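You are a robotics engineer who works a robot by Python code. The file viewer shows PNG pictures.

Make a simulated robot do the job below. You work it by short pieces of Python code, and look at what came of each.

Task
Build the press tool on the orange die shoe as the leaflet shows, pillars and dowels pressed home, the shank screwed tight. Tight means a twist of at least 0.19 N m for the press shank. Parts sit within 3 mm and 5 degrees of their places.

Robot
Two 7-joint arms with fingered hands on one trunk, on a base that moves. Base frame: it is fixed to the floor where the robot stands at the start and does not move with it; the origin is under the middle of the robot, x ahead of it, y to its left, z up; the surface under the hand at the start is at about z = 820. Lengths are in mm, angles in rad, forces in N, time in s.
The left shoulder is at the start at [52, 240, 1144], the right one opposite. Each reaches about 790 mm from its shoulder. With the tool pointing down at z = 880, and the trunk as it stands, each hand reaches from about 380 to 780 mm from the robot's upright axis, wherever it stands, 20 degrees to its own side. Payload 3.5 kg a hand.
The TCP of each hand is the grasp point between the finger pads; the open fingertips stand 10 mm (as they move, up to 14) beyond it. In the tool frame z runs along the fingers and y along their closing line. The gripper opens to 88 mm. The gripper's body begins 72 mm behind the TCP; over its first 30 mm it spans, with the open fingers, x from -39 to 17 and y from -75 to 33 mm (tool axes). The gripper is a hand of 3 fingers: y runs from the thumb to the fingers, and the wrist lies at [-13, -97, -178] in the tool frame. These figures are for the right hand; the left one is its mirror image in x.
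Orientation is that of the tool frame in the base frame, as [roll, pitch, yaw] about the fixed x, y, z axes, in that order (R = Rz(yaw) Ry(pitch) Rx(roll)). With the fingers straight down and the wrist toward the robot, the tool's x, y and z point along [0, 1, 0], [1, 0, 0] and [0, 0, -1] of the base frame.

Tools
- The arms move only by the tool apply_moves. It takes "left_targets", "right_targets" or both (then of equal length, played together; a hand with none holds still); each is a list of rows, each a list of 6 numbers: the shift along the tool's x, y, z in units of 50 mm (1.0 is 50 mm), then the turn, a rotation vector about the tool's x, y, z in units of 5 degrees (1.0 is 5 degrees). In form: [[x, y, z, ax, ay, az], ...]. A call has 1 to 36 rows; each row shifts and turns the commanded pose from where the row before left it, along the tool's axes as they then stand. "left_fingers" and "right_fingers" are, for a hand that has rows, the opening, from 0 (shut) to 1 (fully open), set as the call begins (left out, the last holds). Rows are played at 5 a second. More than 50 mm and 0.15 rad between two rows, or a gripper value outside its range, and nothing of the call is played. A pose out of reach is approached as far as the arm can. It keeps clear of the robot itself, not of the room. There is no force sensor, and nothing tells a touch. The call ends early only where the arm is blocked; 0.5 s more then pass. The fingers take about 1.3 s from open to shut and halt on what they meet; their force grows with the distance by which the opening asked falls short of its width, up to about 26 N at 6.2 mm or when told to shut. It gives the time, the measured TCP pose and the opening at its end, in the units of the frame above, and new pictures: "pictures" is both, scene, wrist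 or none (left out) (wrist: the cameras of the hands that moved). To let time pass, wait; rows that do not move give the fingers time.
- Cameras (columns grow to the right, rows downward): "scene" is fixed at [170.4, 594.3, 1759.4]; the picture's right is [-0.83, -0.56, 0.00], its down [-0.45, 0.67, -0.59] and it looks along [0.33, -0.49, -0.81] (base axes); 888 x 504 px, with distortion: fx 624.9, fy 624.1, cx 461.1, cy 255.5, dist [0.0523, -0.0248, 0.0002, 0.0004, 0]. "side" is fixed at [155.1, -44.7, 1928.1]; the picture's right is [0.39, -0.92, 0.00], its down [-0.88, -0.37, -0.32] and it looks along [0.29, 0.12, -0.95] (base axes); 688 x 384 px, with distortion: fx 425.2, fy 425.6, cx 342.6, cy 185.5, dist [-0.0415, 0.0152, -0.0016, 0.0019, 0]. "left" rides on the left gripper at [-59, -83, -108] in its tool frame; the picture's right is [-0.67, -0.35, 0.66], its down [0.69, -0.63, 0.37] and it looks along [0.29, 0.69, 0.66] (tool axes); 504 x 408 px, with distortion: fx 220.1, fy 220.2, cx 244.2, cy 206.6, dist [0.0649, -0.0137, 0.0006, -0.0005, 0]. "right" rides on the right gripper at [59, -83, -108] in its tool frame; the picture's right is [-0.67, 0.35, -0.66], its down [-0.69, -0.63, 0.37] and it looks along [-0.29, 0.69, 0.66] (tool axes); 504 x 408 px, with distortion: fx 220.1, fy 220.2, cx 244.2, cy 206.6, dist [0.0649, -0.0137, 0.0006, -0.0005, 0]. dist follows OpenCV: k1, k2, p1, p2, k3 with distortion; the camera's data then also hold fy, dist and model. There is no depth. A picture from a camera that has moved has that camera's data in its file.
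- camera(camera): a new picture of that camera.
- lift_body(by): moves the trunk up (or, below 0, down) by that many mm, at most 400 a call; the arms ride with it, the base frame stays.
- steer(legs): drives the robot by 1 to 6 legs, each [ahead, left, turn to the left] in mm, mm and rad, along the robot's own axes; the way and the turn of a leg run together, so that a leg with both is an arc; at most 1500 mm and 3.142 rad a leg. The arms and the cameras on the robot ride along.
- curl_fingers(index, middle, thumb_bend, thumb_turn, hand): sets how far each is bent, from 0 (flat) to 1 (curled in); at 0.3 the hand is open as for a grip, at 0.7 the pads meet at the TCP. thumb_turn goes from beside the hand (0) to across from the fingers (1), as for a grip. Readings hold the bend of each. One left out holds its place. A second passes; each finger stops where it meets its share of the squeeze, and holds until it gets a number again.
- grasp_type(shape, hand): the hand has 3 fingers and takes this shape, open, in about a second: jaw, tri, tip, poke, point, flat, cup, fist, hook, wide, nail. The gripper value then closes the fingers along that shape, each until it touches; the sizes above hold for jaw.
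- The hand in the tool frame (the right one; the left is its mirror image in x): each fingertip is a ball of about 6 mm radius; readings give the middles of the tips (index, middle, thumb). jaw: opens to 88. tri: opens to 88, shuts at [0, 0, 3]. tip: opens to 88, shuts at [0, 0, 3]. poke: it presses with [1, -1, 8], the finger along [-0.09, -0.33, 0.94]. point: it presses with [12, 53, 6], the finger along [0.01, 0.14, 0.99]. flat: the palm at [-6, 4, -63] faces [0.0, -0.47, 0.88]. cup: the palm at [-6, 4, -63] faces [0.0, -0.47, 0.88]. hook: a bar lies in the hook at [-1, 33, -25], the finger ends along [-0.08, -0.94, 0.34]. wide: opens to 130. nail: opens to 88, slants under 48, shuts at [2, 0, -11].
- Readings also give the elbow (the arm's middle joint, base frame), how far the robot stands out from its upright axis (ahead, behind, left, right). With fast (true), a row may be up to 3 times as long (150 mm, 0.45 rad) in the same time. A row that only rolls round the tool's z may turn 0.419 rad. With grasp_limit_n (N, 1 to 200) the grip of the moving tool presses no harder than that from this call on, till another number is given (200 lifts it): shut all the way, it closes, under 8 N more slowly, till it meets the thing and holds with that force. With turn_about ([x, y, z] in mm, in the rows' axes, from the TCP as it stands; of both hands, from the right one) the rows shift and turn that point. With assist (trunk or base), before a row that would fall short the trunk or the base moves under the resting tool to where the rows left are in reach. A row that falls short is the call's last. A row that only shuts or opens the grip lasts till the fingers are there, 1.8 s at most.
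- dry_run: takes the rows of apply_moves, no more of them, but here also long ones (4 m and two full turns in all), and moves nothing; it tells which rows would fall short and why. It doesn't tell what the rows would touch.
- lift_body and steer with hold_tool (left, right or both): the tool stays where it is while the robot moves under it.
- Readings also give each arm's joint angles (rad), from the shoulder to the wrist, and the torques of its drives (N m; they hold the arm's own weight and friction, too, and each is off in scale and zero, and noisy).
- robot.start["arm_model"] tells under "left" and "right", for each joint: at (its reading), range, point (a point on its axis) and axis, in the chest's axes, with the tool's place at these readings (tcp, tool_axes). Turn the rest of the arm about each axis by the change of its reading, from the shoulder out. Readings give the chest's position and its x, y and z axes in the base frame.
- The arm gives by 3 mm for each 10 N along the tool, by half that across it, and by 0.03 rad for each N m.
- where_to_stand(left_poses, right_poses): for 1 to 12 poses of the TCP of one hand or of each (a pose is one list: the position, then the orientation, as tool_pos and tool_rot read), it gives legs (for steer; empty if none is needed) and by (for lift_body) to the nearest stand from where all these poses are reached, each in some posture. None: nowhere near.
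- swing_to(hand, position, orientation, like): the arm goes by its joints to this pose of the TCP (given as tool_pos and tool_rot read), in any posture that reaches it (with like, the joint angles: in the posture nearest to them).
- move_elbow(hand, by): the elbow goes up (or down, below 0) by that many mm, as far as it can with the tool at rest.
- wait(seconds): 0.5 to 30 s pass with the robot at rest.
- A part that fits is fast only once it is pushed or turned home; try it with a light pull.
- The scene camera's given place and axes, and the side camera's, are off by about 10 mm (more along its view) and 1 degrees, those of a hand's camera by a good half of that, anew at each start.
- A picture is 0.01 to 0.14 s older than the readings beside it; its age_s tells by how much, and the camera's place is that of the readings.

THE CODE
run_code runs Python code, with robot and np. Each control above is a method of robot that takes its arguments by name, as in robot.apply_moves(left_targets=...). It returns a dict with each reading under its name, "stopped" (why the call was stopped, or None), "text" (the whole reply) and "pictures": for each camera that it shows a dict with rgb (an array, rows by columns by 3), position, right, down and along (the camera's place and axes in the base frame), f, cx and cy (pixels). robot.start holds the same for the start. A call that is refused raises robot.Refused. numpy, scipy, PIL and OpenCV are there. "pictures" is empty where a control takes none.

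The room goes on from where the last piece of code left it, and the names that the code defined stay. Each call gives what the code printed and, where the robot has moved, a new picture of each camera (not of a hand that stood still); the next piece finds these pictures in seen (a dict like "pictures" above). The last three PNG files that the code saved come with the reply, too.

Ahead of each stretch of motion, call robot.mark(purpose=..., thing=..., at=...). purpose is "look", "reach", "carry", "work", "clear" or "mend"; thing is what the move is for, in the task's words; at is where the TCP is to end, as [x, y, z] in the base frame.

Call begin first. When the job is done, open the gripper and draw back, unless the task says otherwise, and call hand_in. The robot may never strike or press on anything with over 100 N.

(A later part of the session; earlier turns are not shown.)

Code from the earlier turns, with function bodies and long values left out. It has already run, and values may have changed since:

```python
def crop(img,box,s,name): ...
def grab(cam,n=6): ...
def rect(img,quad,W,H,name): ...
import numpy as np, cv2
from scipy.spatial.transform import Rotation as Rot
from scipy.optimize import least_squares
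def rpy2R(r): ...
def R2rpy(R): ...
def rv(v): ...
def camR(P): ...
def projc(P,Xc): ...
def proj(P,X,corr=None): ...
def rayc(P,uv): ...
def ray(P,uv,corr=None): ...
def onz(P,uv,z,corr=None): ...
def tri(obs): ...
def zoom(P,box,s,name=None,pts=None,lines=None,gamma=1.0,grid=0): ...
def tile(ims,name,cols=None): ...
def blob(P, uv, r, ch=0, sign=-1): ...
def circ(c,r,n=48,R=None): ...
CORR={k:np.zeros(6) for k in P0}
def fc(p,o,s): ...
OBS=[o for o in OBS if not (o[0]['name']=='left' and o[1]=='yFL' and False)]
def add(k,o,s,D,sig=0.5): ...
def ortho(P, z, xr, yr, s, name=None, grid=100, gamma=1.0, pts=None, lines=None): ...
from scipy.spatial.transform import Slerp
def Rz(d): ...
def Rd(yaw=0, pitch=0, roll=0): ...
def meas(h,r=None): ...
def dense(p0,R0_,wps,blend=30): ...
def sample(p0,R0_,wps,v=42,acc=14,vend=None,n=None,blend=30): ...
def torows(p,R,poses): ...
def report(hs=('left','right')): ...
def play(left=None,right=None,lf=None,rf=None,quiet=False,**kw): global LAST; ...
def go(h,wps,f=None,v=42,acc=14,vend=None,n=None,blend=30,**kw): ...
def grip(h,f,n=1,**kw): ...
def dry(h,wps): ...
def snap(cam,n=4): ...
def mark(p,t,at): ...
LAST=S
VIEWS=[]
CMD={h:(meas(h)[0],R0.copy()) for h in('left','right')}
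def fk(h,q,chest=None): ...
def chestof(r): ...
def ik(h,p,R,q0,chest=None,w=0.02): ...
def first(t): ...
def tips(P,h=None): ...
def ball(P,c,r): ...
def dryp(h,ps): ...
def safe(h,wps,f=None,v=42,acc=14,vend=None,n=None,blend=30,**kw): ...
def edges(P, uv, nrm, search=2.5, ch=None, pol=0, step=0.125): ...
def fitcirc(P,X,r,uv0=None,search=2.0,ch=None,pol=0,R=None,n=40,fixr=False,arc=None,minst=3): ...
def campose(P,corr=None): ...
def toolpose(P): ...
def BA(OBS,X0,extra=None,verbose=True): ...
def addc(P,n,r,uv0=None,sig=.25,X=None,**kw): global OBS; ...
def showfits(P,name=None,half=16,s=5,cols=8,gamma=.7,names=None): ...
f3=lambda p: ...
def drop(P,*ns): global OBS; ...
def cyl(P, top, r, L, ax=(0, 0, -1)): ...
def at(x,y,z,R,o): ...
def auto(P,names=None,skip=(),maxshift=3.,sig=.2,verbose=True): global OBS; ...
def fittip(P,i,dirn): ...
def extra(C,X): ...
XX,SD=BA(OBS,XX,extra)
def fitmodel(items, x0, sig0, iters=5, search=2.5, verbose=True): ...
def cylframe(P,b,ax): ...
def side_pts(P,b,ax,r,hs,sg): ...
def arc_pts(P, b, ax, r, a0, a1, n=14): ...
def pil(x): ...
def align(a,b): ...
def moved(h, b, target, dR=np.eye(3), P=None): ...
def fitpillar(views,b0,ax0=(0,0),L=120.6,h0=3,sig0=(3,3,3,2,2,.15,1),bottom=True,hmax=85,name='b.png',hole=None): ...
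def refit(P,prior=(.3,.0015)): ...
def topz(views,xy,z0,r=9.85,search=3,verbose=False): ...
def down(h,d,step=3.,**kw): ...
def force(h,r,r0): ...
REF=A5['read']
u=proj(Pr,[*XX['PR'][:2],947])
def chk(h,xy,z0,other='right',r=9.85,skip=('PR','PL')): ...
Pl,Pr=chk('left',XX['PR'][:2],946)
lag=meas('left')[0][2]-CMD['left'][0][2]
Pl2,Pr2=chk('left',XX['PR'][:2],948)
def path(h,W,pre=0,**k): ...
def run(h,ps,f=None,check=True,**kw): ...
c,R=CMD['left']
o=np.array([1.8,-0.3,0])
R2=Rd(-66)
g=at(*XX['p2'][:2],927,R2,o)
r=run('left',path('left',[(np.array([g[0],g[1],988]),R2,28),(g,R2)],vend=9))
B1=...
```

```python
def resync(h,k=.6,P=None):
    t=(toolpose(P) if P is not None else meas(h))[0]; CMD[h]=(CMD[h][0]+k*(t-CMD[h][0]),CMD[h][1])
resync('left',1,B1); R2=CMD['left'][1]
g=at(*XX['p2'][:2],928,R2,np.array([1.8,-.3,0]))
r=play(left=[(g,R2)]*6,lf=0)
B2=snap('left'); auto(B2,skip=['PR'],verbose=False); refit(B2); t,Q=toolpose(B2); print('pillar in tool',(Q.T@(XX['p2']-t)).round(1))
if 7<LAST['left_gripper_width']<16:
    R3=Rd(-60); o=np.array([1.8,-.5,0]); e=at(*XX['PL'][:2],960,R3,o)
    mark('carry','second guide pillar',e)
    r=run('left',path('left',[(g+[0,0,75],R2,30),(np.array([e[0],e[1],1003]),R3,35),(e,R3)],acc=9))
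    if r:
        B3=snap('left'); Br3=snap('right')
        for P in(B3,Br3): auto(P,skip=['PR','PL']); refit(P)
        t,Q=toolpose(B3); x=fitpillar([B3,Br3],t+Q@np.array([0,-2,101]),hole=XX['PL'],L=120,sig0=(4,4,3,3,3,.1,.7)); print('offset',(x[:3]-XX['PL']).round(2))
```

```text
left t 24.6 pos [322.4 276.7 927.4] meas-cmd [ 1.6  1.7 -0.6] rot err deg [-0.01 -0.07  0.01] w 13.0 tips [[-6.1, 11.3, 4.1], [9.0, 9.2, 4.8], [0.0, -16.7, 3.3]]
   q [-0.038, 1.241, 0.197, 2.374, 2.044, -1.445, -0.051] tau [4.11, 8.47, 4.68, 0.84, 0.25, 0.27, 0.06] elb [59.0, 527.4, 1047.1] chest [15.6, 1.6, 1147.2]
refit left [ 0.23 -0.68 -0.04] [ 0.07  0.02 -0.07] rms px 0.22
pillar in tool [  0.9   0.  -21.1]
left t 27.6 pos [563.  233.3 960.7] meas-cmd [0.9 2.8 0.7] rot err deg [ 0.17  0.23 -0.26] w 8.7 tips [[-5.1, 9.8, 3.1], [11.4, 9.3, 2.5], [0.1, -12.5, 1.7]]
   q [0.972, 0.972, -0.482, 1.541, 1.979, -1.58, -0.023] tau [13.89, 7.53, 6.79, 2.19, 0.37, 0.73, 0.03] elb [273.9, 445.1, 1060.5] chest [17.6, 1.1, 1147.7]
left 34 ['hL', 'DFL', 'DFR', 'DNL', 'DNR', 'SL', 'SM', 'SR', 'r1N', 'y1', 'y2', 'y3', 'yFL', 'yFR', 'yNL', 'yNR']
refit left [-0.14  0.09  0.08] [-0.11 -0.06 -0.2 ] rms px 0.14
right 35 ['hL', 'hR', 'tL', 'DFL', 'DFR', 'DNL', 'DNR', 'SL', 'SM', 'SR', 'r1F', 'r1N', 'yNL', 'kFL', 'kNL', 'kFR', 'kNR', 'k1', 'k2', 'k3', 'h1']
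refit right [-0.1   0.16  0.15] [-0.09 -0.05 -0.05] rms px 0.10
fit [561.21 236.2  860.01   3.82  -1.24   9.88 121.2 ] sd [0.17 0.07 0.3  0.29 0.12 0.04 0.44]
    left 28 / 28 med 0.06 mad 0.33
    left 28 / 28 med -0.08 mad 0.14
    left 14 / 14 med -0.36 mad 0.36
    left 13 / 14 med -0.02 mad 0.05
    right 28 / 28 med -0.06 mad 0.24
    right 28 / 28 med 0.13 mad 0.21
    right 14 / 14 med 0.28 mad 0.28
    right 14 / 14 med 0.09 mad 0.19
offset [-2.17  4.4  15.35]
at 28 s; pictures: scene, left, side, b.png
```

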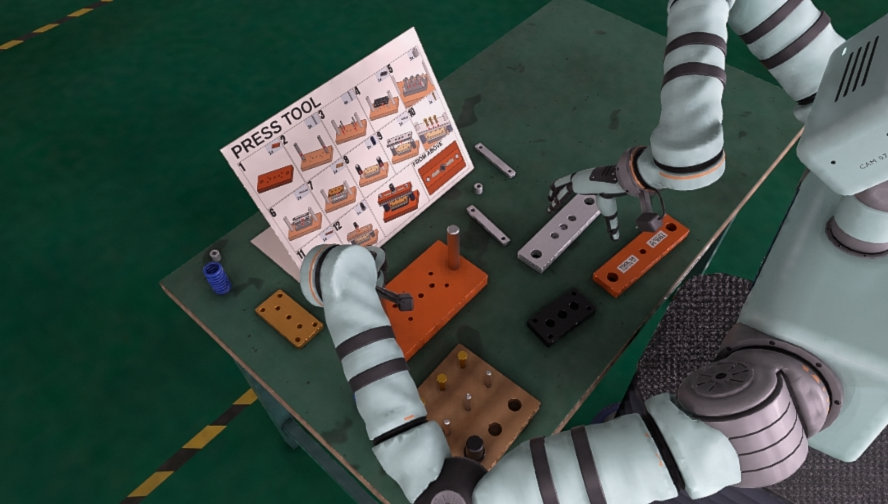

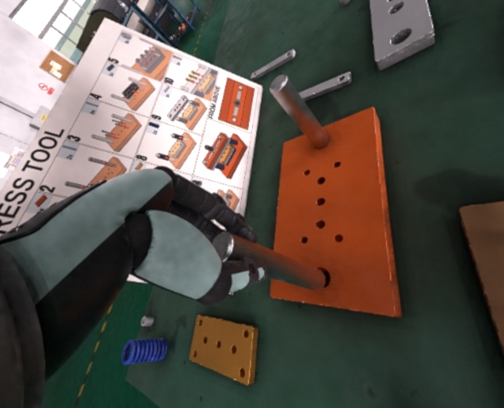

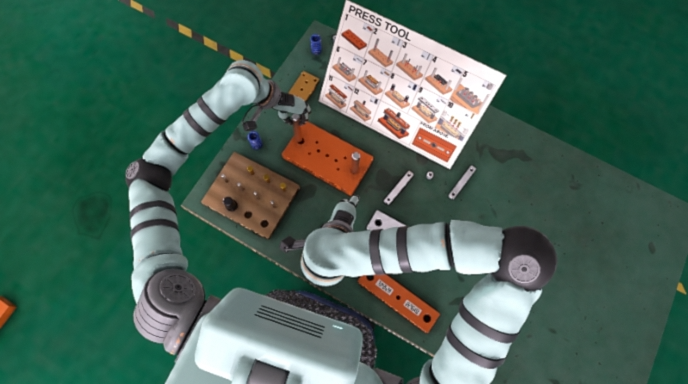

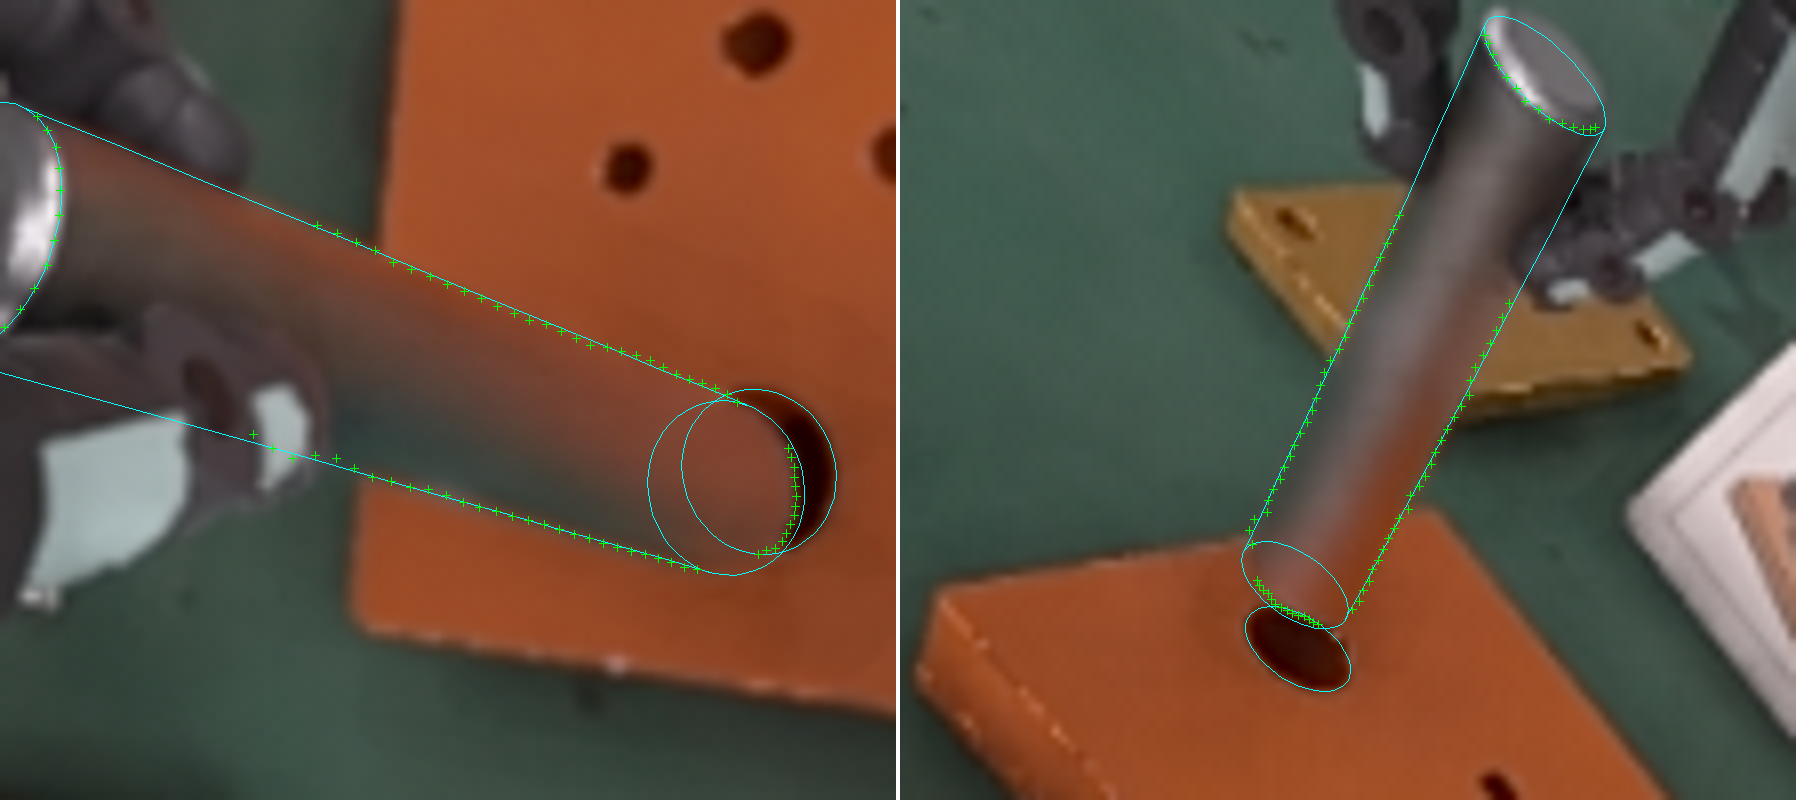

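```python
b,ax,_=pil(x); tgt=XX['PL']+[0,0,3]
p,R=moved('left',b,tgt,align(ax,[0,0,1]),B3)
mark('carry','second guide pillar',p)
r=run('left',path('left',[(p,R)],acc=6)+[(p,R)])
B4=snap('left'); Br4=snap('right')
for P in(B4,Br4): auto(P,skip=['PR','PL'],verbose=False); refit(P)
x=fitpillar([B4,Br4],tgt,hole=XX['PL'],L=121,sig0=(3,3,3,3,3,.1,.7)); print('offset',(x[:3]-XX['PL']).round(2))
for P in VIEWS:
    if P['name']=='left' and 'cmd' in P and 'd' in P:
        t,Q=toolpose(P); print(P['id'],P['cmd'][0].round(0),(t-P['cmd'][0]).round(2),np.degrees(Rot.from_matrix(Q@P['cmd'][1].T).as_rotvec()).round(2),'read-true',(meas('left',P['read'])[0]-t).round(2))
```

```text
left t 28.5 pos [561.4 230.2 948.8] meas-cmd [1.  2.9 1.1] rot err deg [ 0.12  0.06 -0.23] w 8.7 tips [[-5.1, 9.8, 3.1], [10.9, 9.0, 4.1], [0.7, -13.4, 2.1]]
   q [0.913, 0.965, -0.457, 1.587, 1.916, -1.515, -0.058] tau [13.94, 7.26, 6.91, 2.13, 0.45, 0.7, 0.02] elb [264.9, 447.5, 1048.7] chest [17.5, 1.2, 1147.7]
refit left [-1.4  0.6 -0.2] [-0.09 -0.06 -0.07] rms px 0.12
refit right [-0.2   0.11  0.35] [-0.08 -0.05 -0.02] rms px 0.09
fit [562.29 232.21 846.72   0.45  -0.17   9.88 120.55] sd [0.15 0.08 0.3  0.27 0.13 0.03 0.4 ]
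    left 28 / 28 med 0.11 mad 0.30
    left 28 / 28 med 0.02 mad 0.13
    left 11 / 14 med -0.41 mad 0.41
    left 13 / 14 med -0.13 mad 0.13
    right 28 / 28 med -0.07 mad 0.13
    right 28 / 28 med 0.13 mad 0.19
    right 14 / 14 med 0.28 mad 0.28
    right 13 / 14 med 0.24 mad 0.24
offset [-1.09  0.41  2.07]
4 [319. 226. 990.] [-0.45  0.65  2.2 ] [-0.07 -0.11 -0.1 ] read-true [ 0.45  0.15 -0.1 ]
6 [317. 225. 927.] [0.45 0.07 0.03] [-0.13 -0.06 -0.04] read-true [-0.27 -0.21  0.37]
12 [541.  61. 964.] [-1.29 -3.19  2.71] [ 0.01 -0.01  0.04] read-true [0.24 0.17 0.39]
16 [541.  65. 947.] [-0.81 -2.07  2.62] [0.16 0.25 0.09] read-true [ 0.27 -0.1   0.47]
18 [539.  64. 937.] [-0.59 -1.34  1.69] [ 0.11 -0.01  0.01] read-true [ 0.81  0.13 -0.77]
22 [539.  64. 919.] [-0.7  -1.43  7.22] [-0.1  -0.21 -0.06] read-true [0.62 1.12 0.4 ]
24 [539.  64. 913.] [-0.59 -1.71 12.26] [-0.15 -0.43 -0.  ] read-true [ 0.5   0.8  -1.65]
26 [539.  64. 908.] [-0.45 -1.57 15.79] [-0.33 -0.66  0.1 ] read-true [ 0.97  0.66 -0.58]
28 [539.  64. 925.] [-1.15 -1.75  0.6 ] [ 0.15 -0.07  0.12] read-true [ 0.57  0.24 -0.2 ]
30 [539.  64. 930.] [-0.59 -1.83 -3.04] [0.2  0.13 0.08] read-true [ 0.41 -0.48  0.84]
32 [321. 275. 927.] [-1.58 -3.22  2.19] [-0.2  -0.01  0.02] read-true [ 0.52 -0.49  0.31]
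33 [321. 275. 928.] [ 0.63  0.58 -0.52] [-0.2   0.05  0.07] read-true [ 1.02  1.1  -0.08]
34 [562. 230. 960.] [1.26 2.88 0.96] [ 0.01  0.21 -0.05] read-true [-0.34 -0.05 -0.26]
36 [560. 227. 948.] [ 0.31  3.17 -0.44] [ 0.05  0.09 -0.06] read-true [ 0.71 -0.3   1.56]
at 29 s; pictures: scene, left, side, b.png
```

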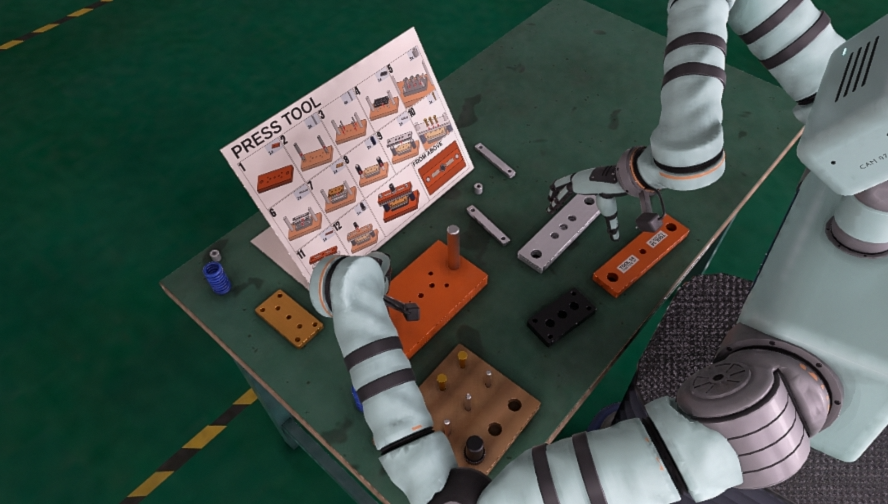

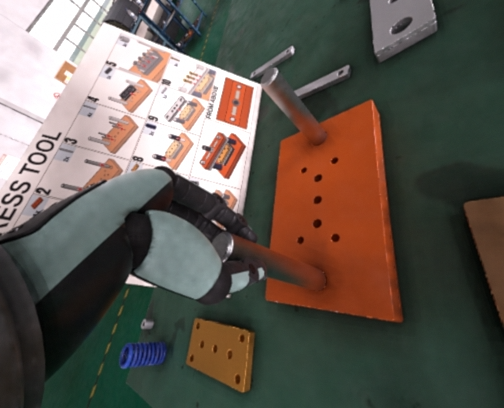

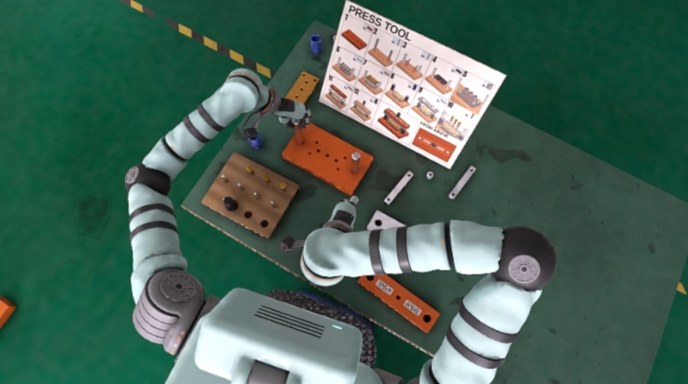

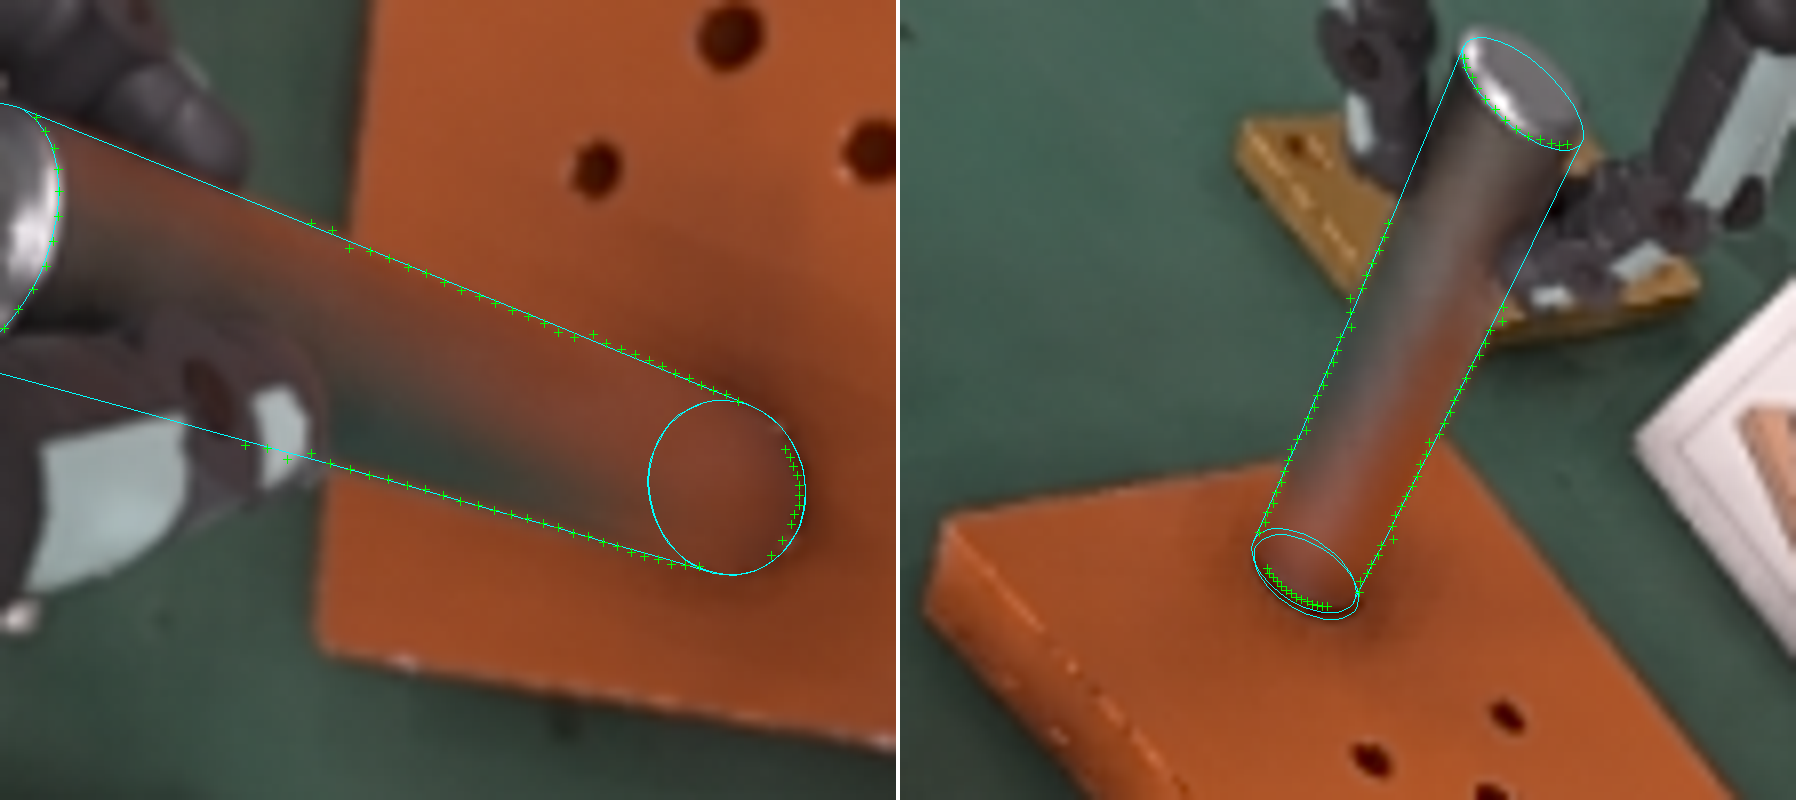

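```python
def refit(P,prior=(.5,.0015),verbose=True):
    ob=[o for o in OBS if o[0] is P]
    if len(ob)<2: return
    X=np.array([XX[o[1]] for o in ob]); uv=np.array([o[2] for o in ob]); sg=np.array([o[3] for o in ob])
    r=least_squares(lambda d:np.r_[((proj(P,X,CORR[P['name']]+d/[1,1,1,100,100,100])-uv)/sg[:,None]).ravel(),d[:3]/prior[0],d[3:]/100/prior[1]],np.zeros(6),loss='soft_l1')
    P['d']=r.x/[1,1,1,100,100,100]
    if verbose: print('refit',P['name'],P['id'],len(ob),P['d'][:3].round(2),np.degrees(P['d'][3:]).round(2),'rms px %.2f'%np.sqrt(((proj(P,X)-uv)**2).mean()))
REF=LAST; c,R=CMD['left']; p=c+[1.0,-.4,0]
mark('carry','second guide pillar',p-[0,0,20])
r=play(left=[(p-[0,0,z],R) for z in(0,1.5,3.5,6,9)])
F=force('left',LAST,REF); print(F)
if F[2]<6:
    mark('work','second guide pillar',[p[0],p[1],926])
    down('left',CMD['left'][0][2]-913,3.5); Pl,Pr=chk('left',XX['PL'][:2],947)
    down('left',-17.5,5); Pl2,Pr2=chk('left',XX['PL'][:2],947)
```

```text
left t 29.9 pos [563.2 229.9 944.3] meas-cmd [1.8 3.  5.6] rot err deg [ 0.06 -0.3  -0.23] w 10.3 tips [[-5.8, 8.3, 2.7], [5.8, 9.8, 4.0], [3.9, -14.9, 2.4]]
   q [0.911, 0.953, -0.459, 1.569, 1.908, -1.508, -0.073] tau [7.2, 5.43, 1.22, -0.01, -0.31, -0.8, -0.01] elb [267.5, 440.2, 1042.9] chest [14.6, 0.8, 1148.7]
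[ 0.8 -0.2 14.9]
at 30 s; pictures: scene, side
```

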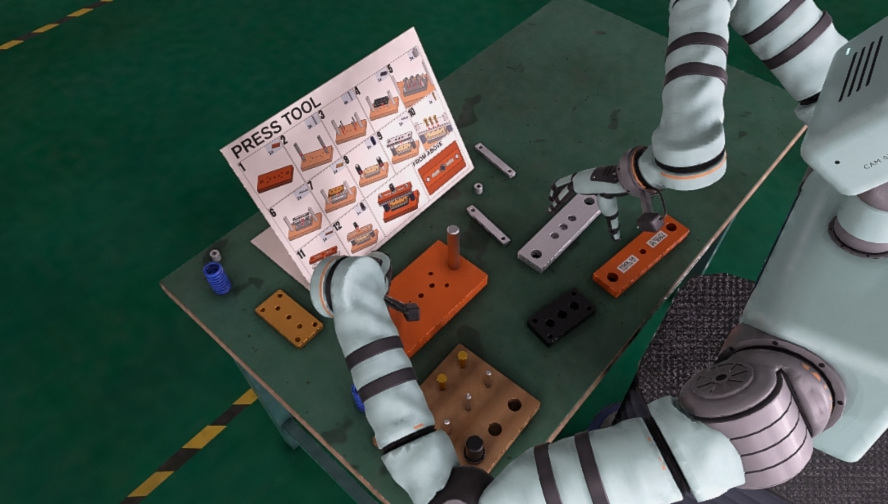

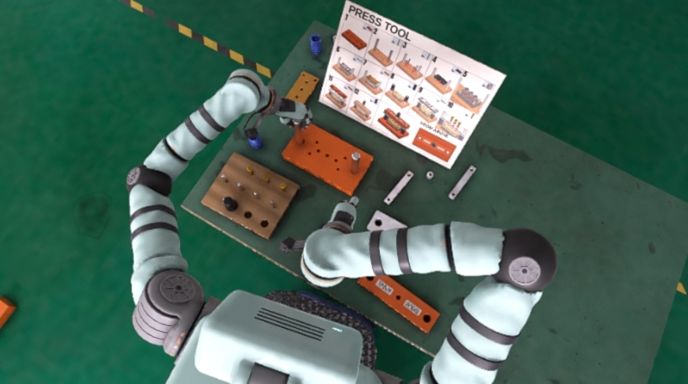

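```python
B5=snap('left'); Br5=snap('right'); Bd5=snap('side',8)
for P in(B5,Br5): auto(P,skip=['PR','PL'],verbose=False); refit(P)
x=fitpillar([B5,Br5],XX['PL'],hole=XX['PL'],L=120.8,bottom=False,sig0=(3,3,3,3,3,.05,.3)); print('offset',(x[:3]-XX['PL']).round(2))
ims=[]
for P in(B3,B4,B5,Br3,Br4,Br5):
    u=proj(P,XX['PL']); ims.append(zoom(P,(round(u[0])-20,round(u[1])-20,round(u[0])+20,round(u[1])+20),14,gamma=.8,pts=proj(P,circ(XX['PL'],10.1,12))))
tile(ims,'a.png',3)
tile([zoom(P,(180,190,300,310),7,gamma=.7) for P in(B4,B5)],'c.png')
```

```text
refit left 38 16 [ 0.18 -0.27 -0.5 ] [-0.    0.07 -0.09] rms px 0.14
refit right 39 21 [ 0.24 -0.05  0.18] [ 0.03  0.   -0.03] rms px 0.11
fit [559.65 232.95 845.5    4.11  -0.87   9.86 120.81] sd [0.2  0.08 0.38 0.32 0.13 0.03 0.3 ]
    left 28 / 28 med 0.04 mad 0.25
    left 28 / 28 med 0.01 mad 0.10
    left 13 / 14 med -0.03 mad 0.10
    right 27 / 28 med -0.00 mad 0.22
    right 28 / 28 med 0.02 mad 0.12
    right 14 / 14 med 0.12 mad 0.21
offset [-3.73  1.15  0.85]
at 30 s; pictures: b.png, a.png, c.png
```

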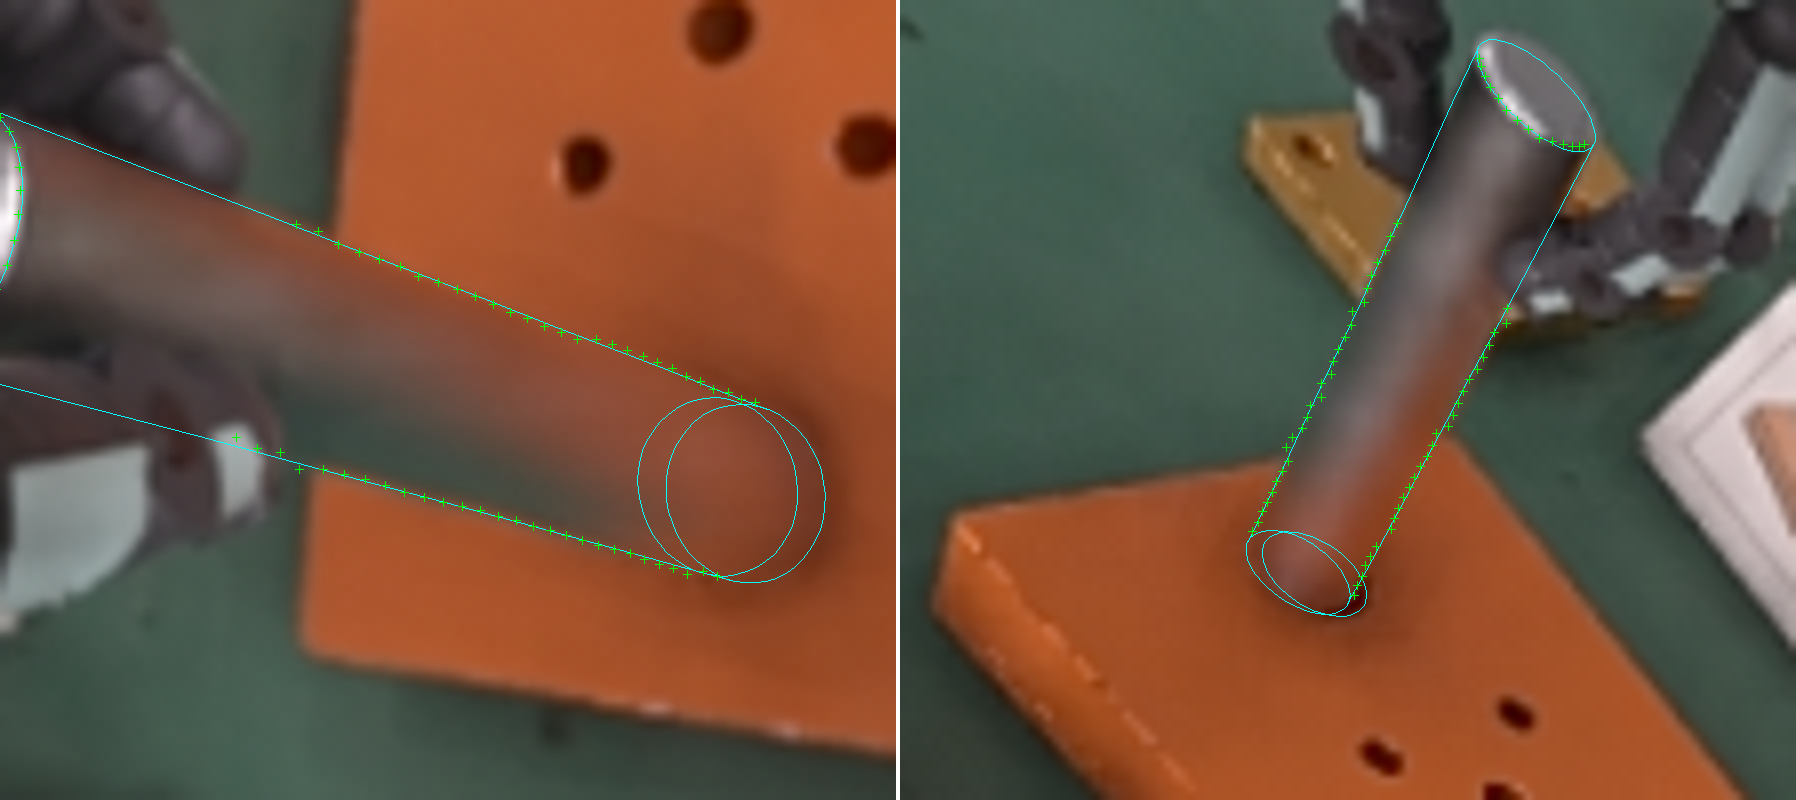

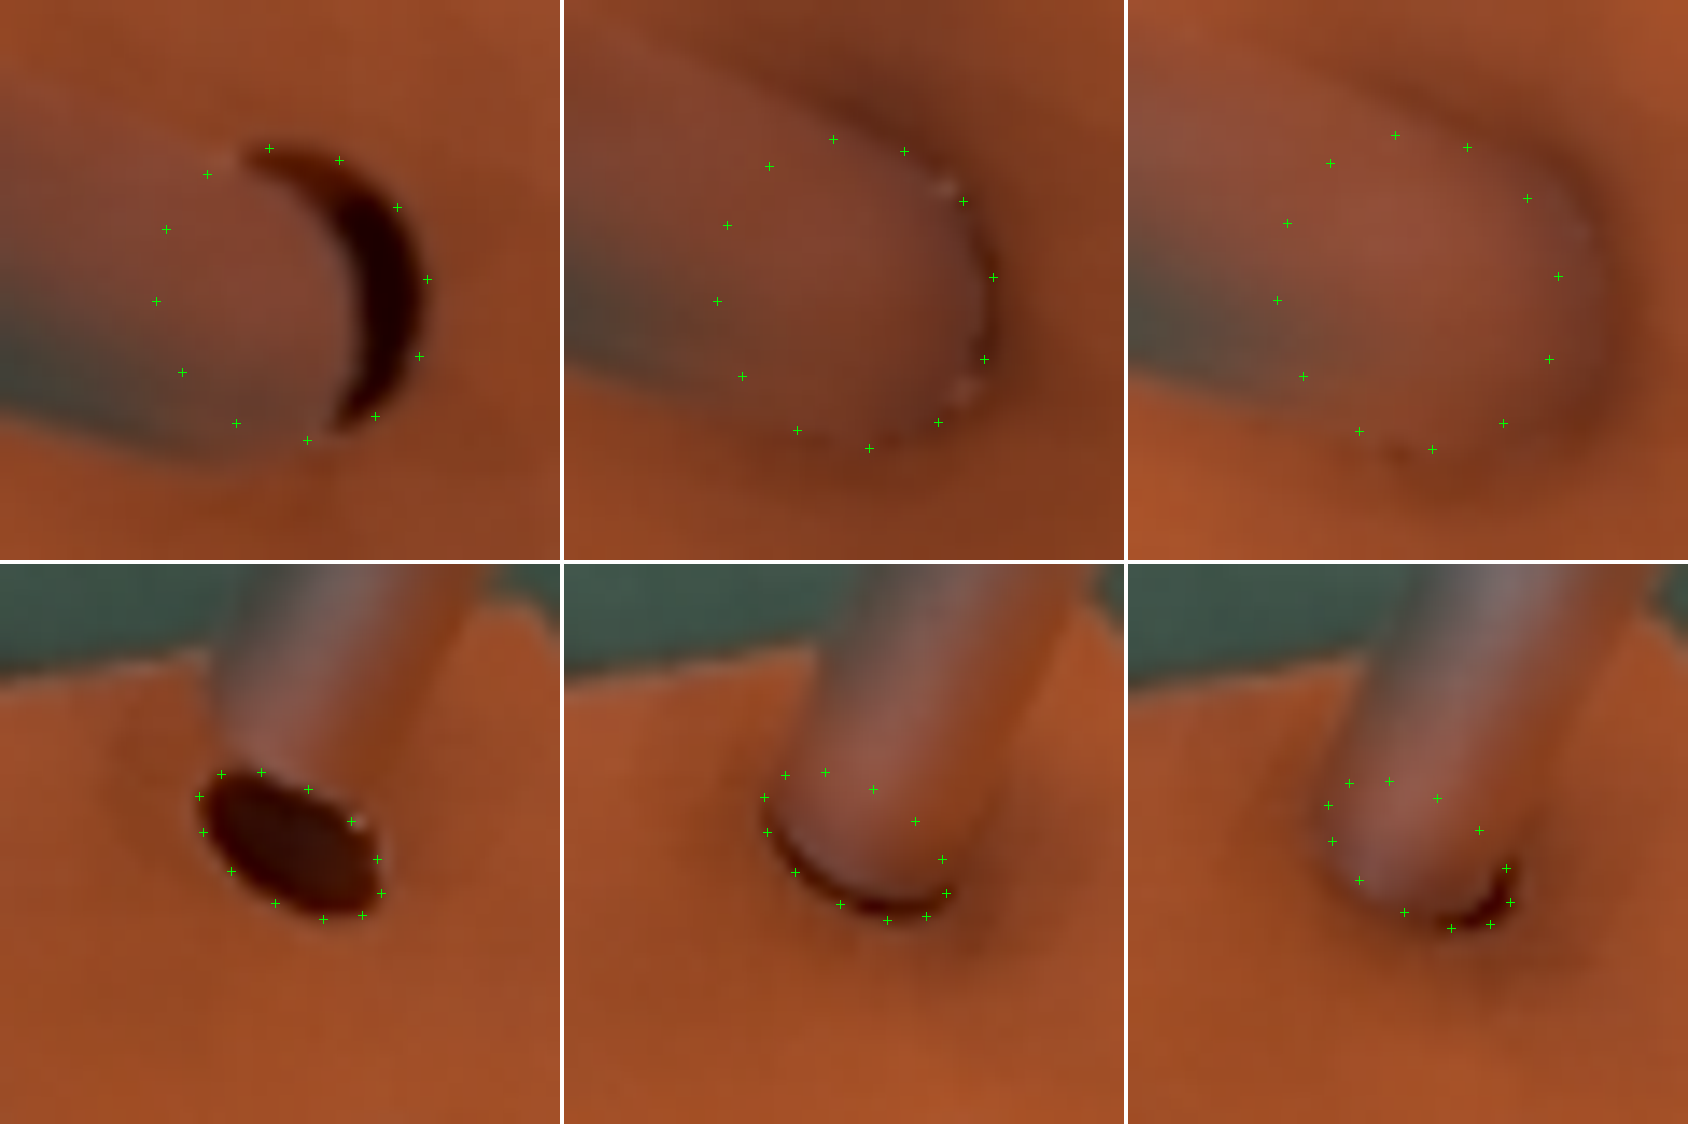

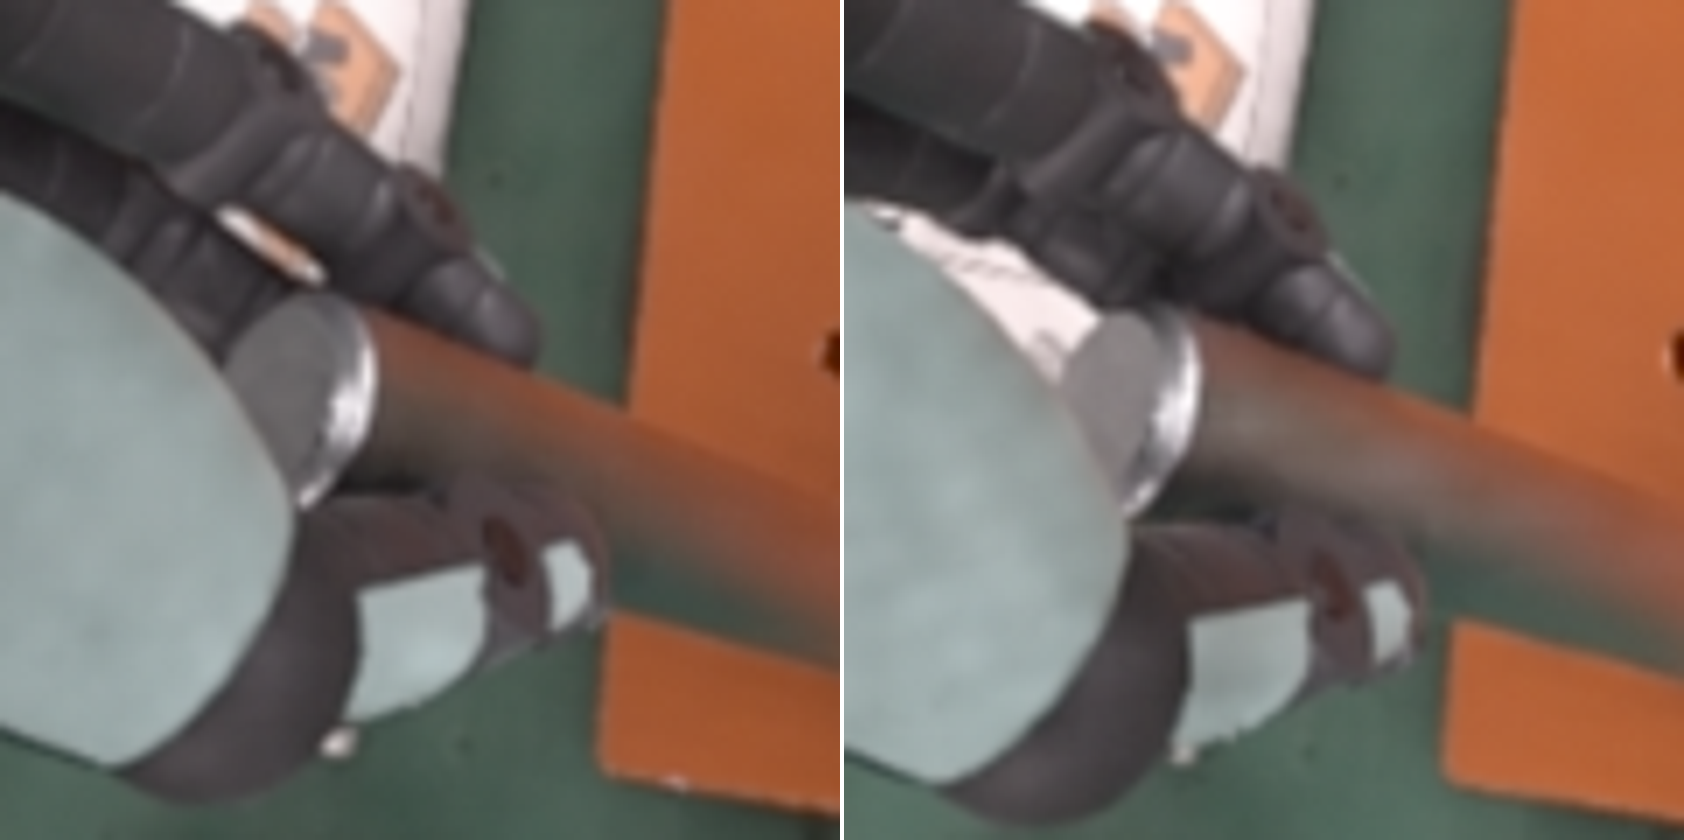

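```python
b,ax,_=pil(x); b[2]=XX['PL'][2]; dR=align(ax,[0,0,1]); tgt=XX['PL']+[0,0,2.5]
c,C=CMD['left']; t,Q=toolpose(B5)
lagz=(t-c)[2]-0.3
p,R=moved('left',b,tgt,dR,B5); p=p+[0,0,lagz]
mark('mend','second guide pillar',p)
c1=c+[0,0,lagz+2.5]
r=play(left=[((c+c1)/2,C),(c1,C),((c1+p)/2,Slerp([0,1],Rot.from_matrix([C,R]))(.5).as_matrix()),(p,R),(p,R)])
B6=snap('left'); Br6=snap('right')
for P in(B6,Br6): auto(P,skip=['PR','PL'],verbose=False); refit(P)
x=fitpillar([B6,Br6],tgt,hole=XX['PL'],L=120.8,sig0=(3,3,3,3,3,.05,.3)); print('offset',(x[:3]-XX['PL']).round(2))
ims=[]
for P in(B6,Br6):
    u=proj(P,XX['PL']); ims.append(zoom(P,(round(u[0])-20,round(u[1])-20,round(u[0])+20,round(u[1])+20),14,gamma=.8,pts=proj(P,circ(XX['PL'],10.1,12))))
tile(ims,'a.png',3)
```

```text
left t 31.4 pos [562.2 229.3 947.2] meas-cmd [ 1.2  2.7 -0. ] rot err deg [ 0.32  0.06 -0.34] w 7.9 tips [[-5.4, 11.0, 2.6], [8.7, 4.4, 2.8], [-10.2, -11.5, 1.3]]
   q [0.883, 0.967, -0.438, 1.62, 1.88, -1.475, -0.08] tau [13.72, 7.1, 6.87, 1.99, 0.41, 0.73, 0.05] elb [260.8, 447.7, 1042.6] chest [16.9, 1.5, 1147.6]
refit left 41 16 [-0.11  0.12 -0.58] [-0.07 -0.01 -0.11] rms px 0.16
refit right 42 21 [ 0.22  0.04 -0.04] [ 0.02  0.01 -0.  ] rms px 0.12
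fit [558.91 229.35 853.37   1.17   1.15   9.81 117.55] sd [0.23 0.1  0.37 0.47 0.19 0.04 0.58]
    left 28 / 28 med 0.10 mad 0.27
    left 28 / 28 med 0.02 mad 0.32
    left 1 / 14 med -0.71 mad 0.71
    left 5 / 14 med -0.69 mad 0.69
    right 28 / 28 med -0.02 mad 0.17
    right 28 / 28 med -0.01 mad 0.13
    right 14 / 14 med 0.13 mad 0.34
    right 8 / 14 med 0.41 mad 0.55
offset [-4.48 -2.45  8.72]
at 31 s; pictures: scene, side, b.png, a.png
```

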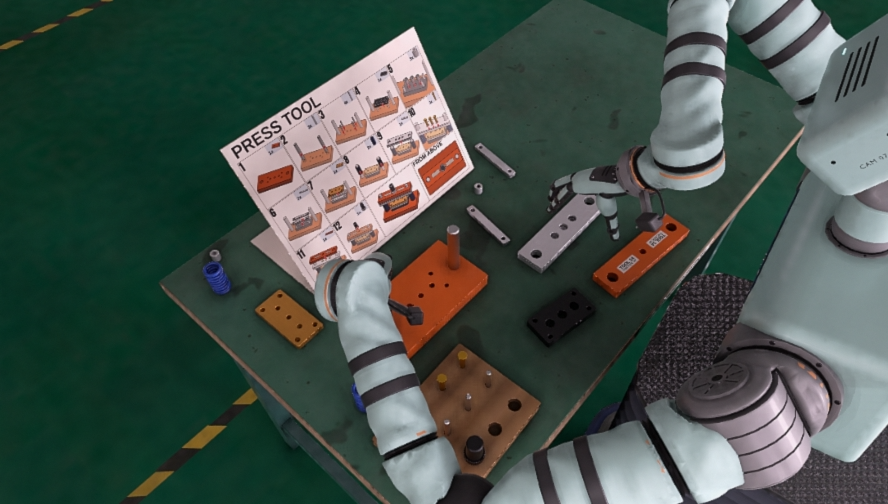

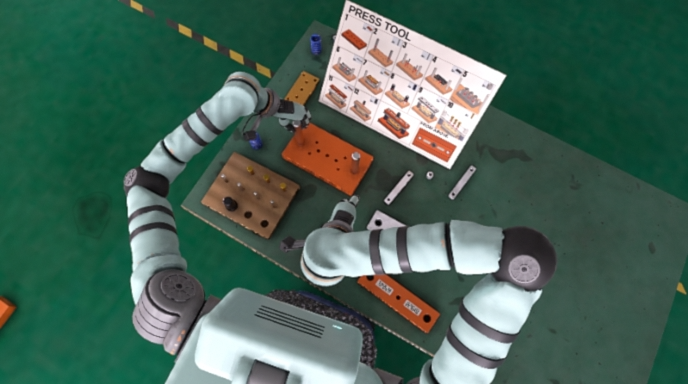

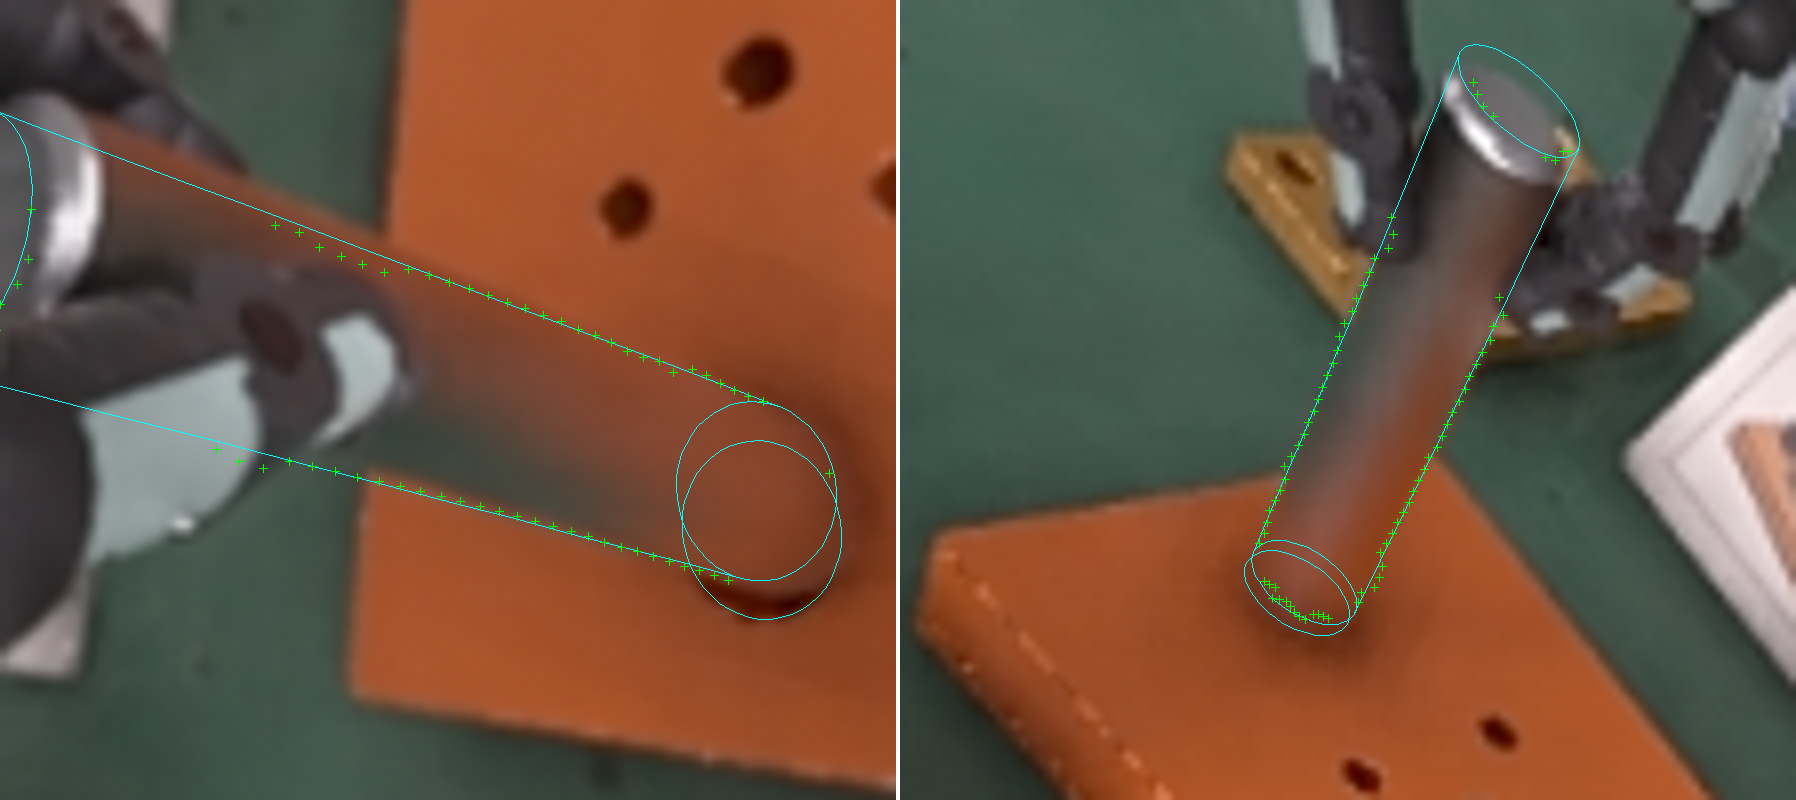

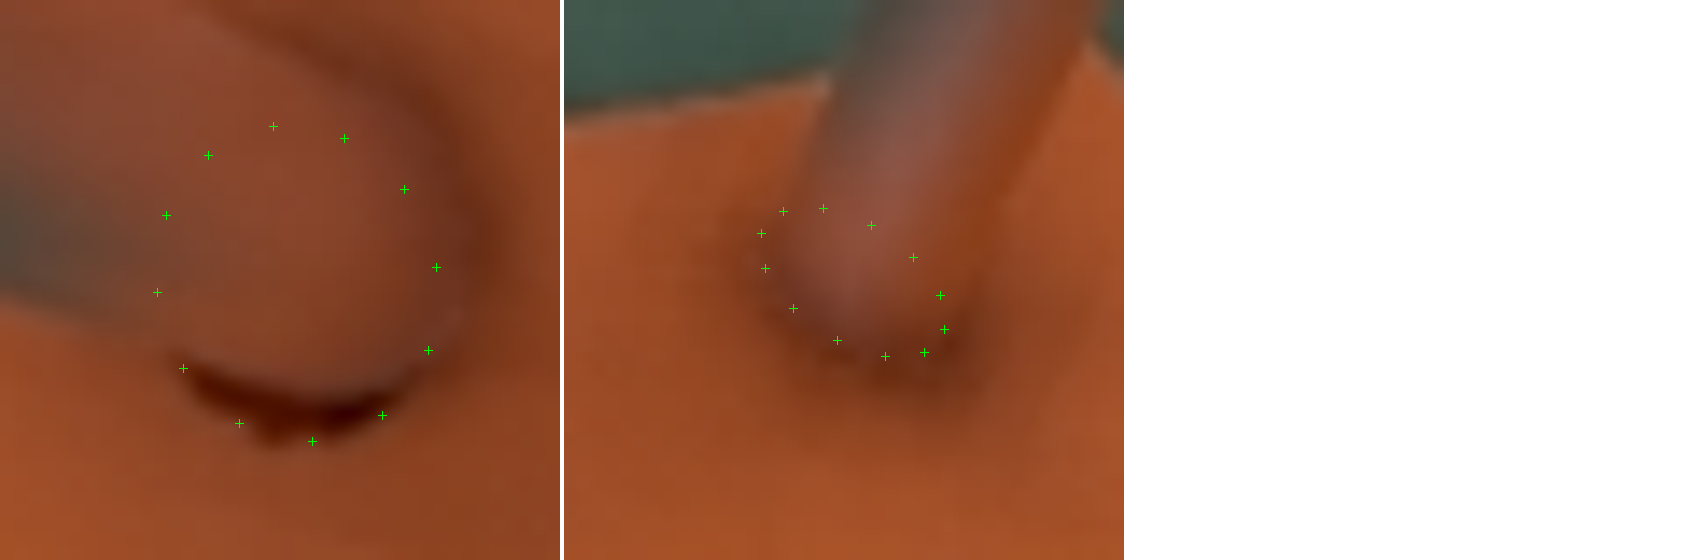

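```python
t,Q=toolpose(B6); print(t,t+Q@np.array([-2.6,-1.4,3]))
for z0,xx in((846,561.5),(847.5,561.5)):
    x=fitpillar([B6,Br6],[xx,228.8,z0],ax0=(-3,0),hole=XX['PL'],L=120.8,bottom=False,hmax=75,sig0=(3,3,3,3,3,.05,.3)); print('offset',(x[:3]-XX['PL']).round(2))
print(force('left',LAST,REF))
```

```text
[560.80597704 229.68397747 947.02153605] [558.09522609 229.54913014 943.80382794]
fit [559.86 229.78 846.61  -2.    -0.38   9.83 120.81] sd [0.18 0.09 0.38 0.31 0.15 0.03 0.3 ]
    left 24 / 24 med 0.06 mad 0.28
    left 24 / 24 med 0.01 mad 0.13
    left 14 / 14 med -0.03 mad 0.20
    right 24 / 24 med 0.03 mad 0.16
    right 24 / 24 med 0.06 mad 0.14
    right 14 / 14 med -0.00 mad 0.21
offset [-3.52 -2.02  1.96]
fit [559.87 229.78 846.63  -2.01  -0.38   9.83 120.79] sd [0.18 0.09 0.38 0.31 0.15 0.03 0.3 ]
    left 24 / 24 med 0.06 mad 0.28
    left 24 / 24 med 0.01 mad 0.12
    left 14 / 14 med -0.03 mad 0.20
    right 24 / 24 med 0.03 mad 0.16
    right 24 / 24 med 0.06 mad 0.14
    right 14 / 14 med -0.00 mad 0.21
offset [-3.52 -2.03  1.98]
[-0.4  0.3  0.5]
at 31 s; pictures: b.png
```

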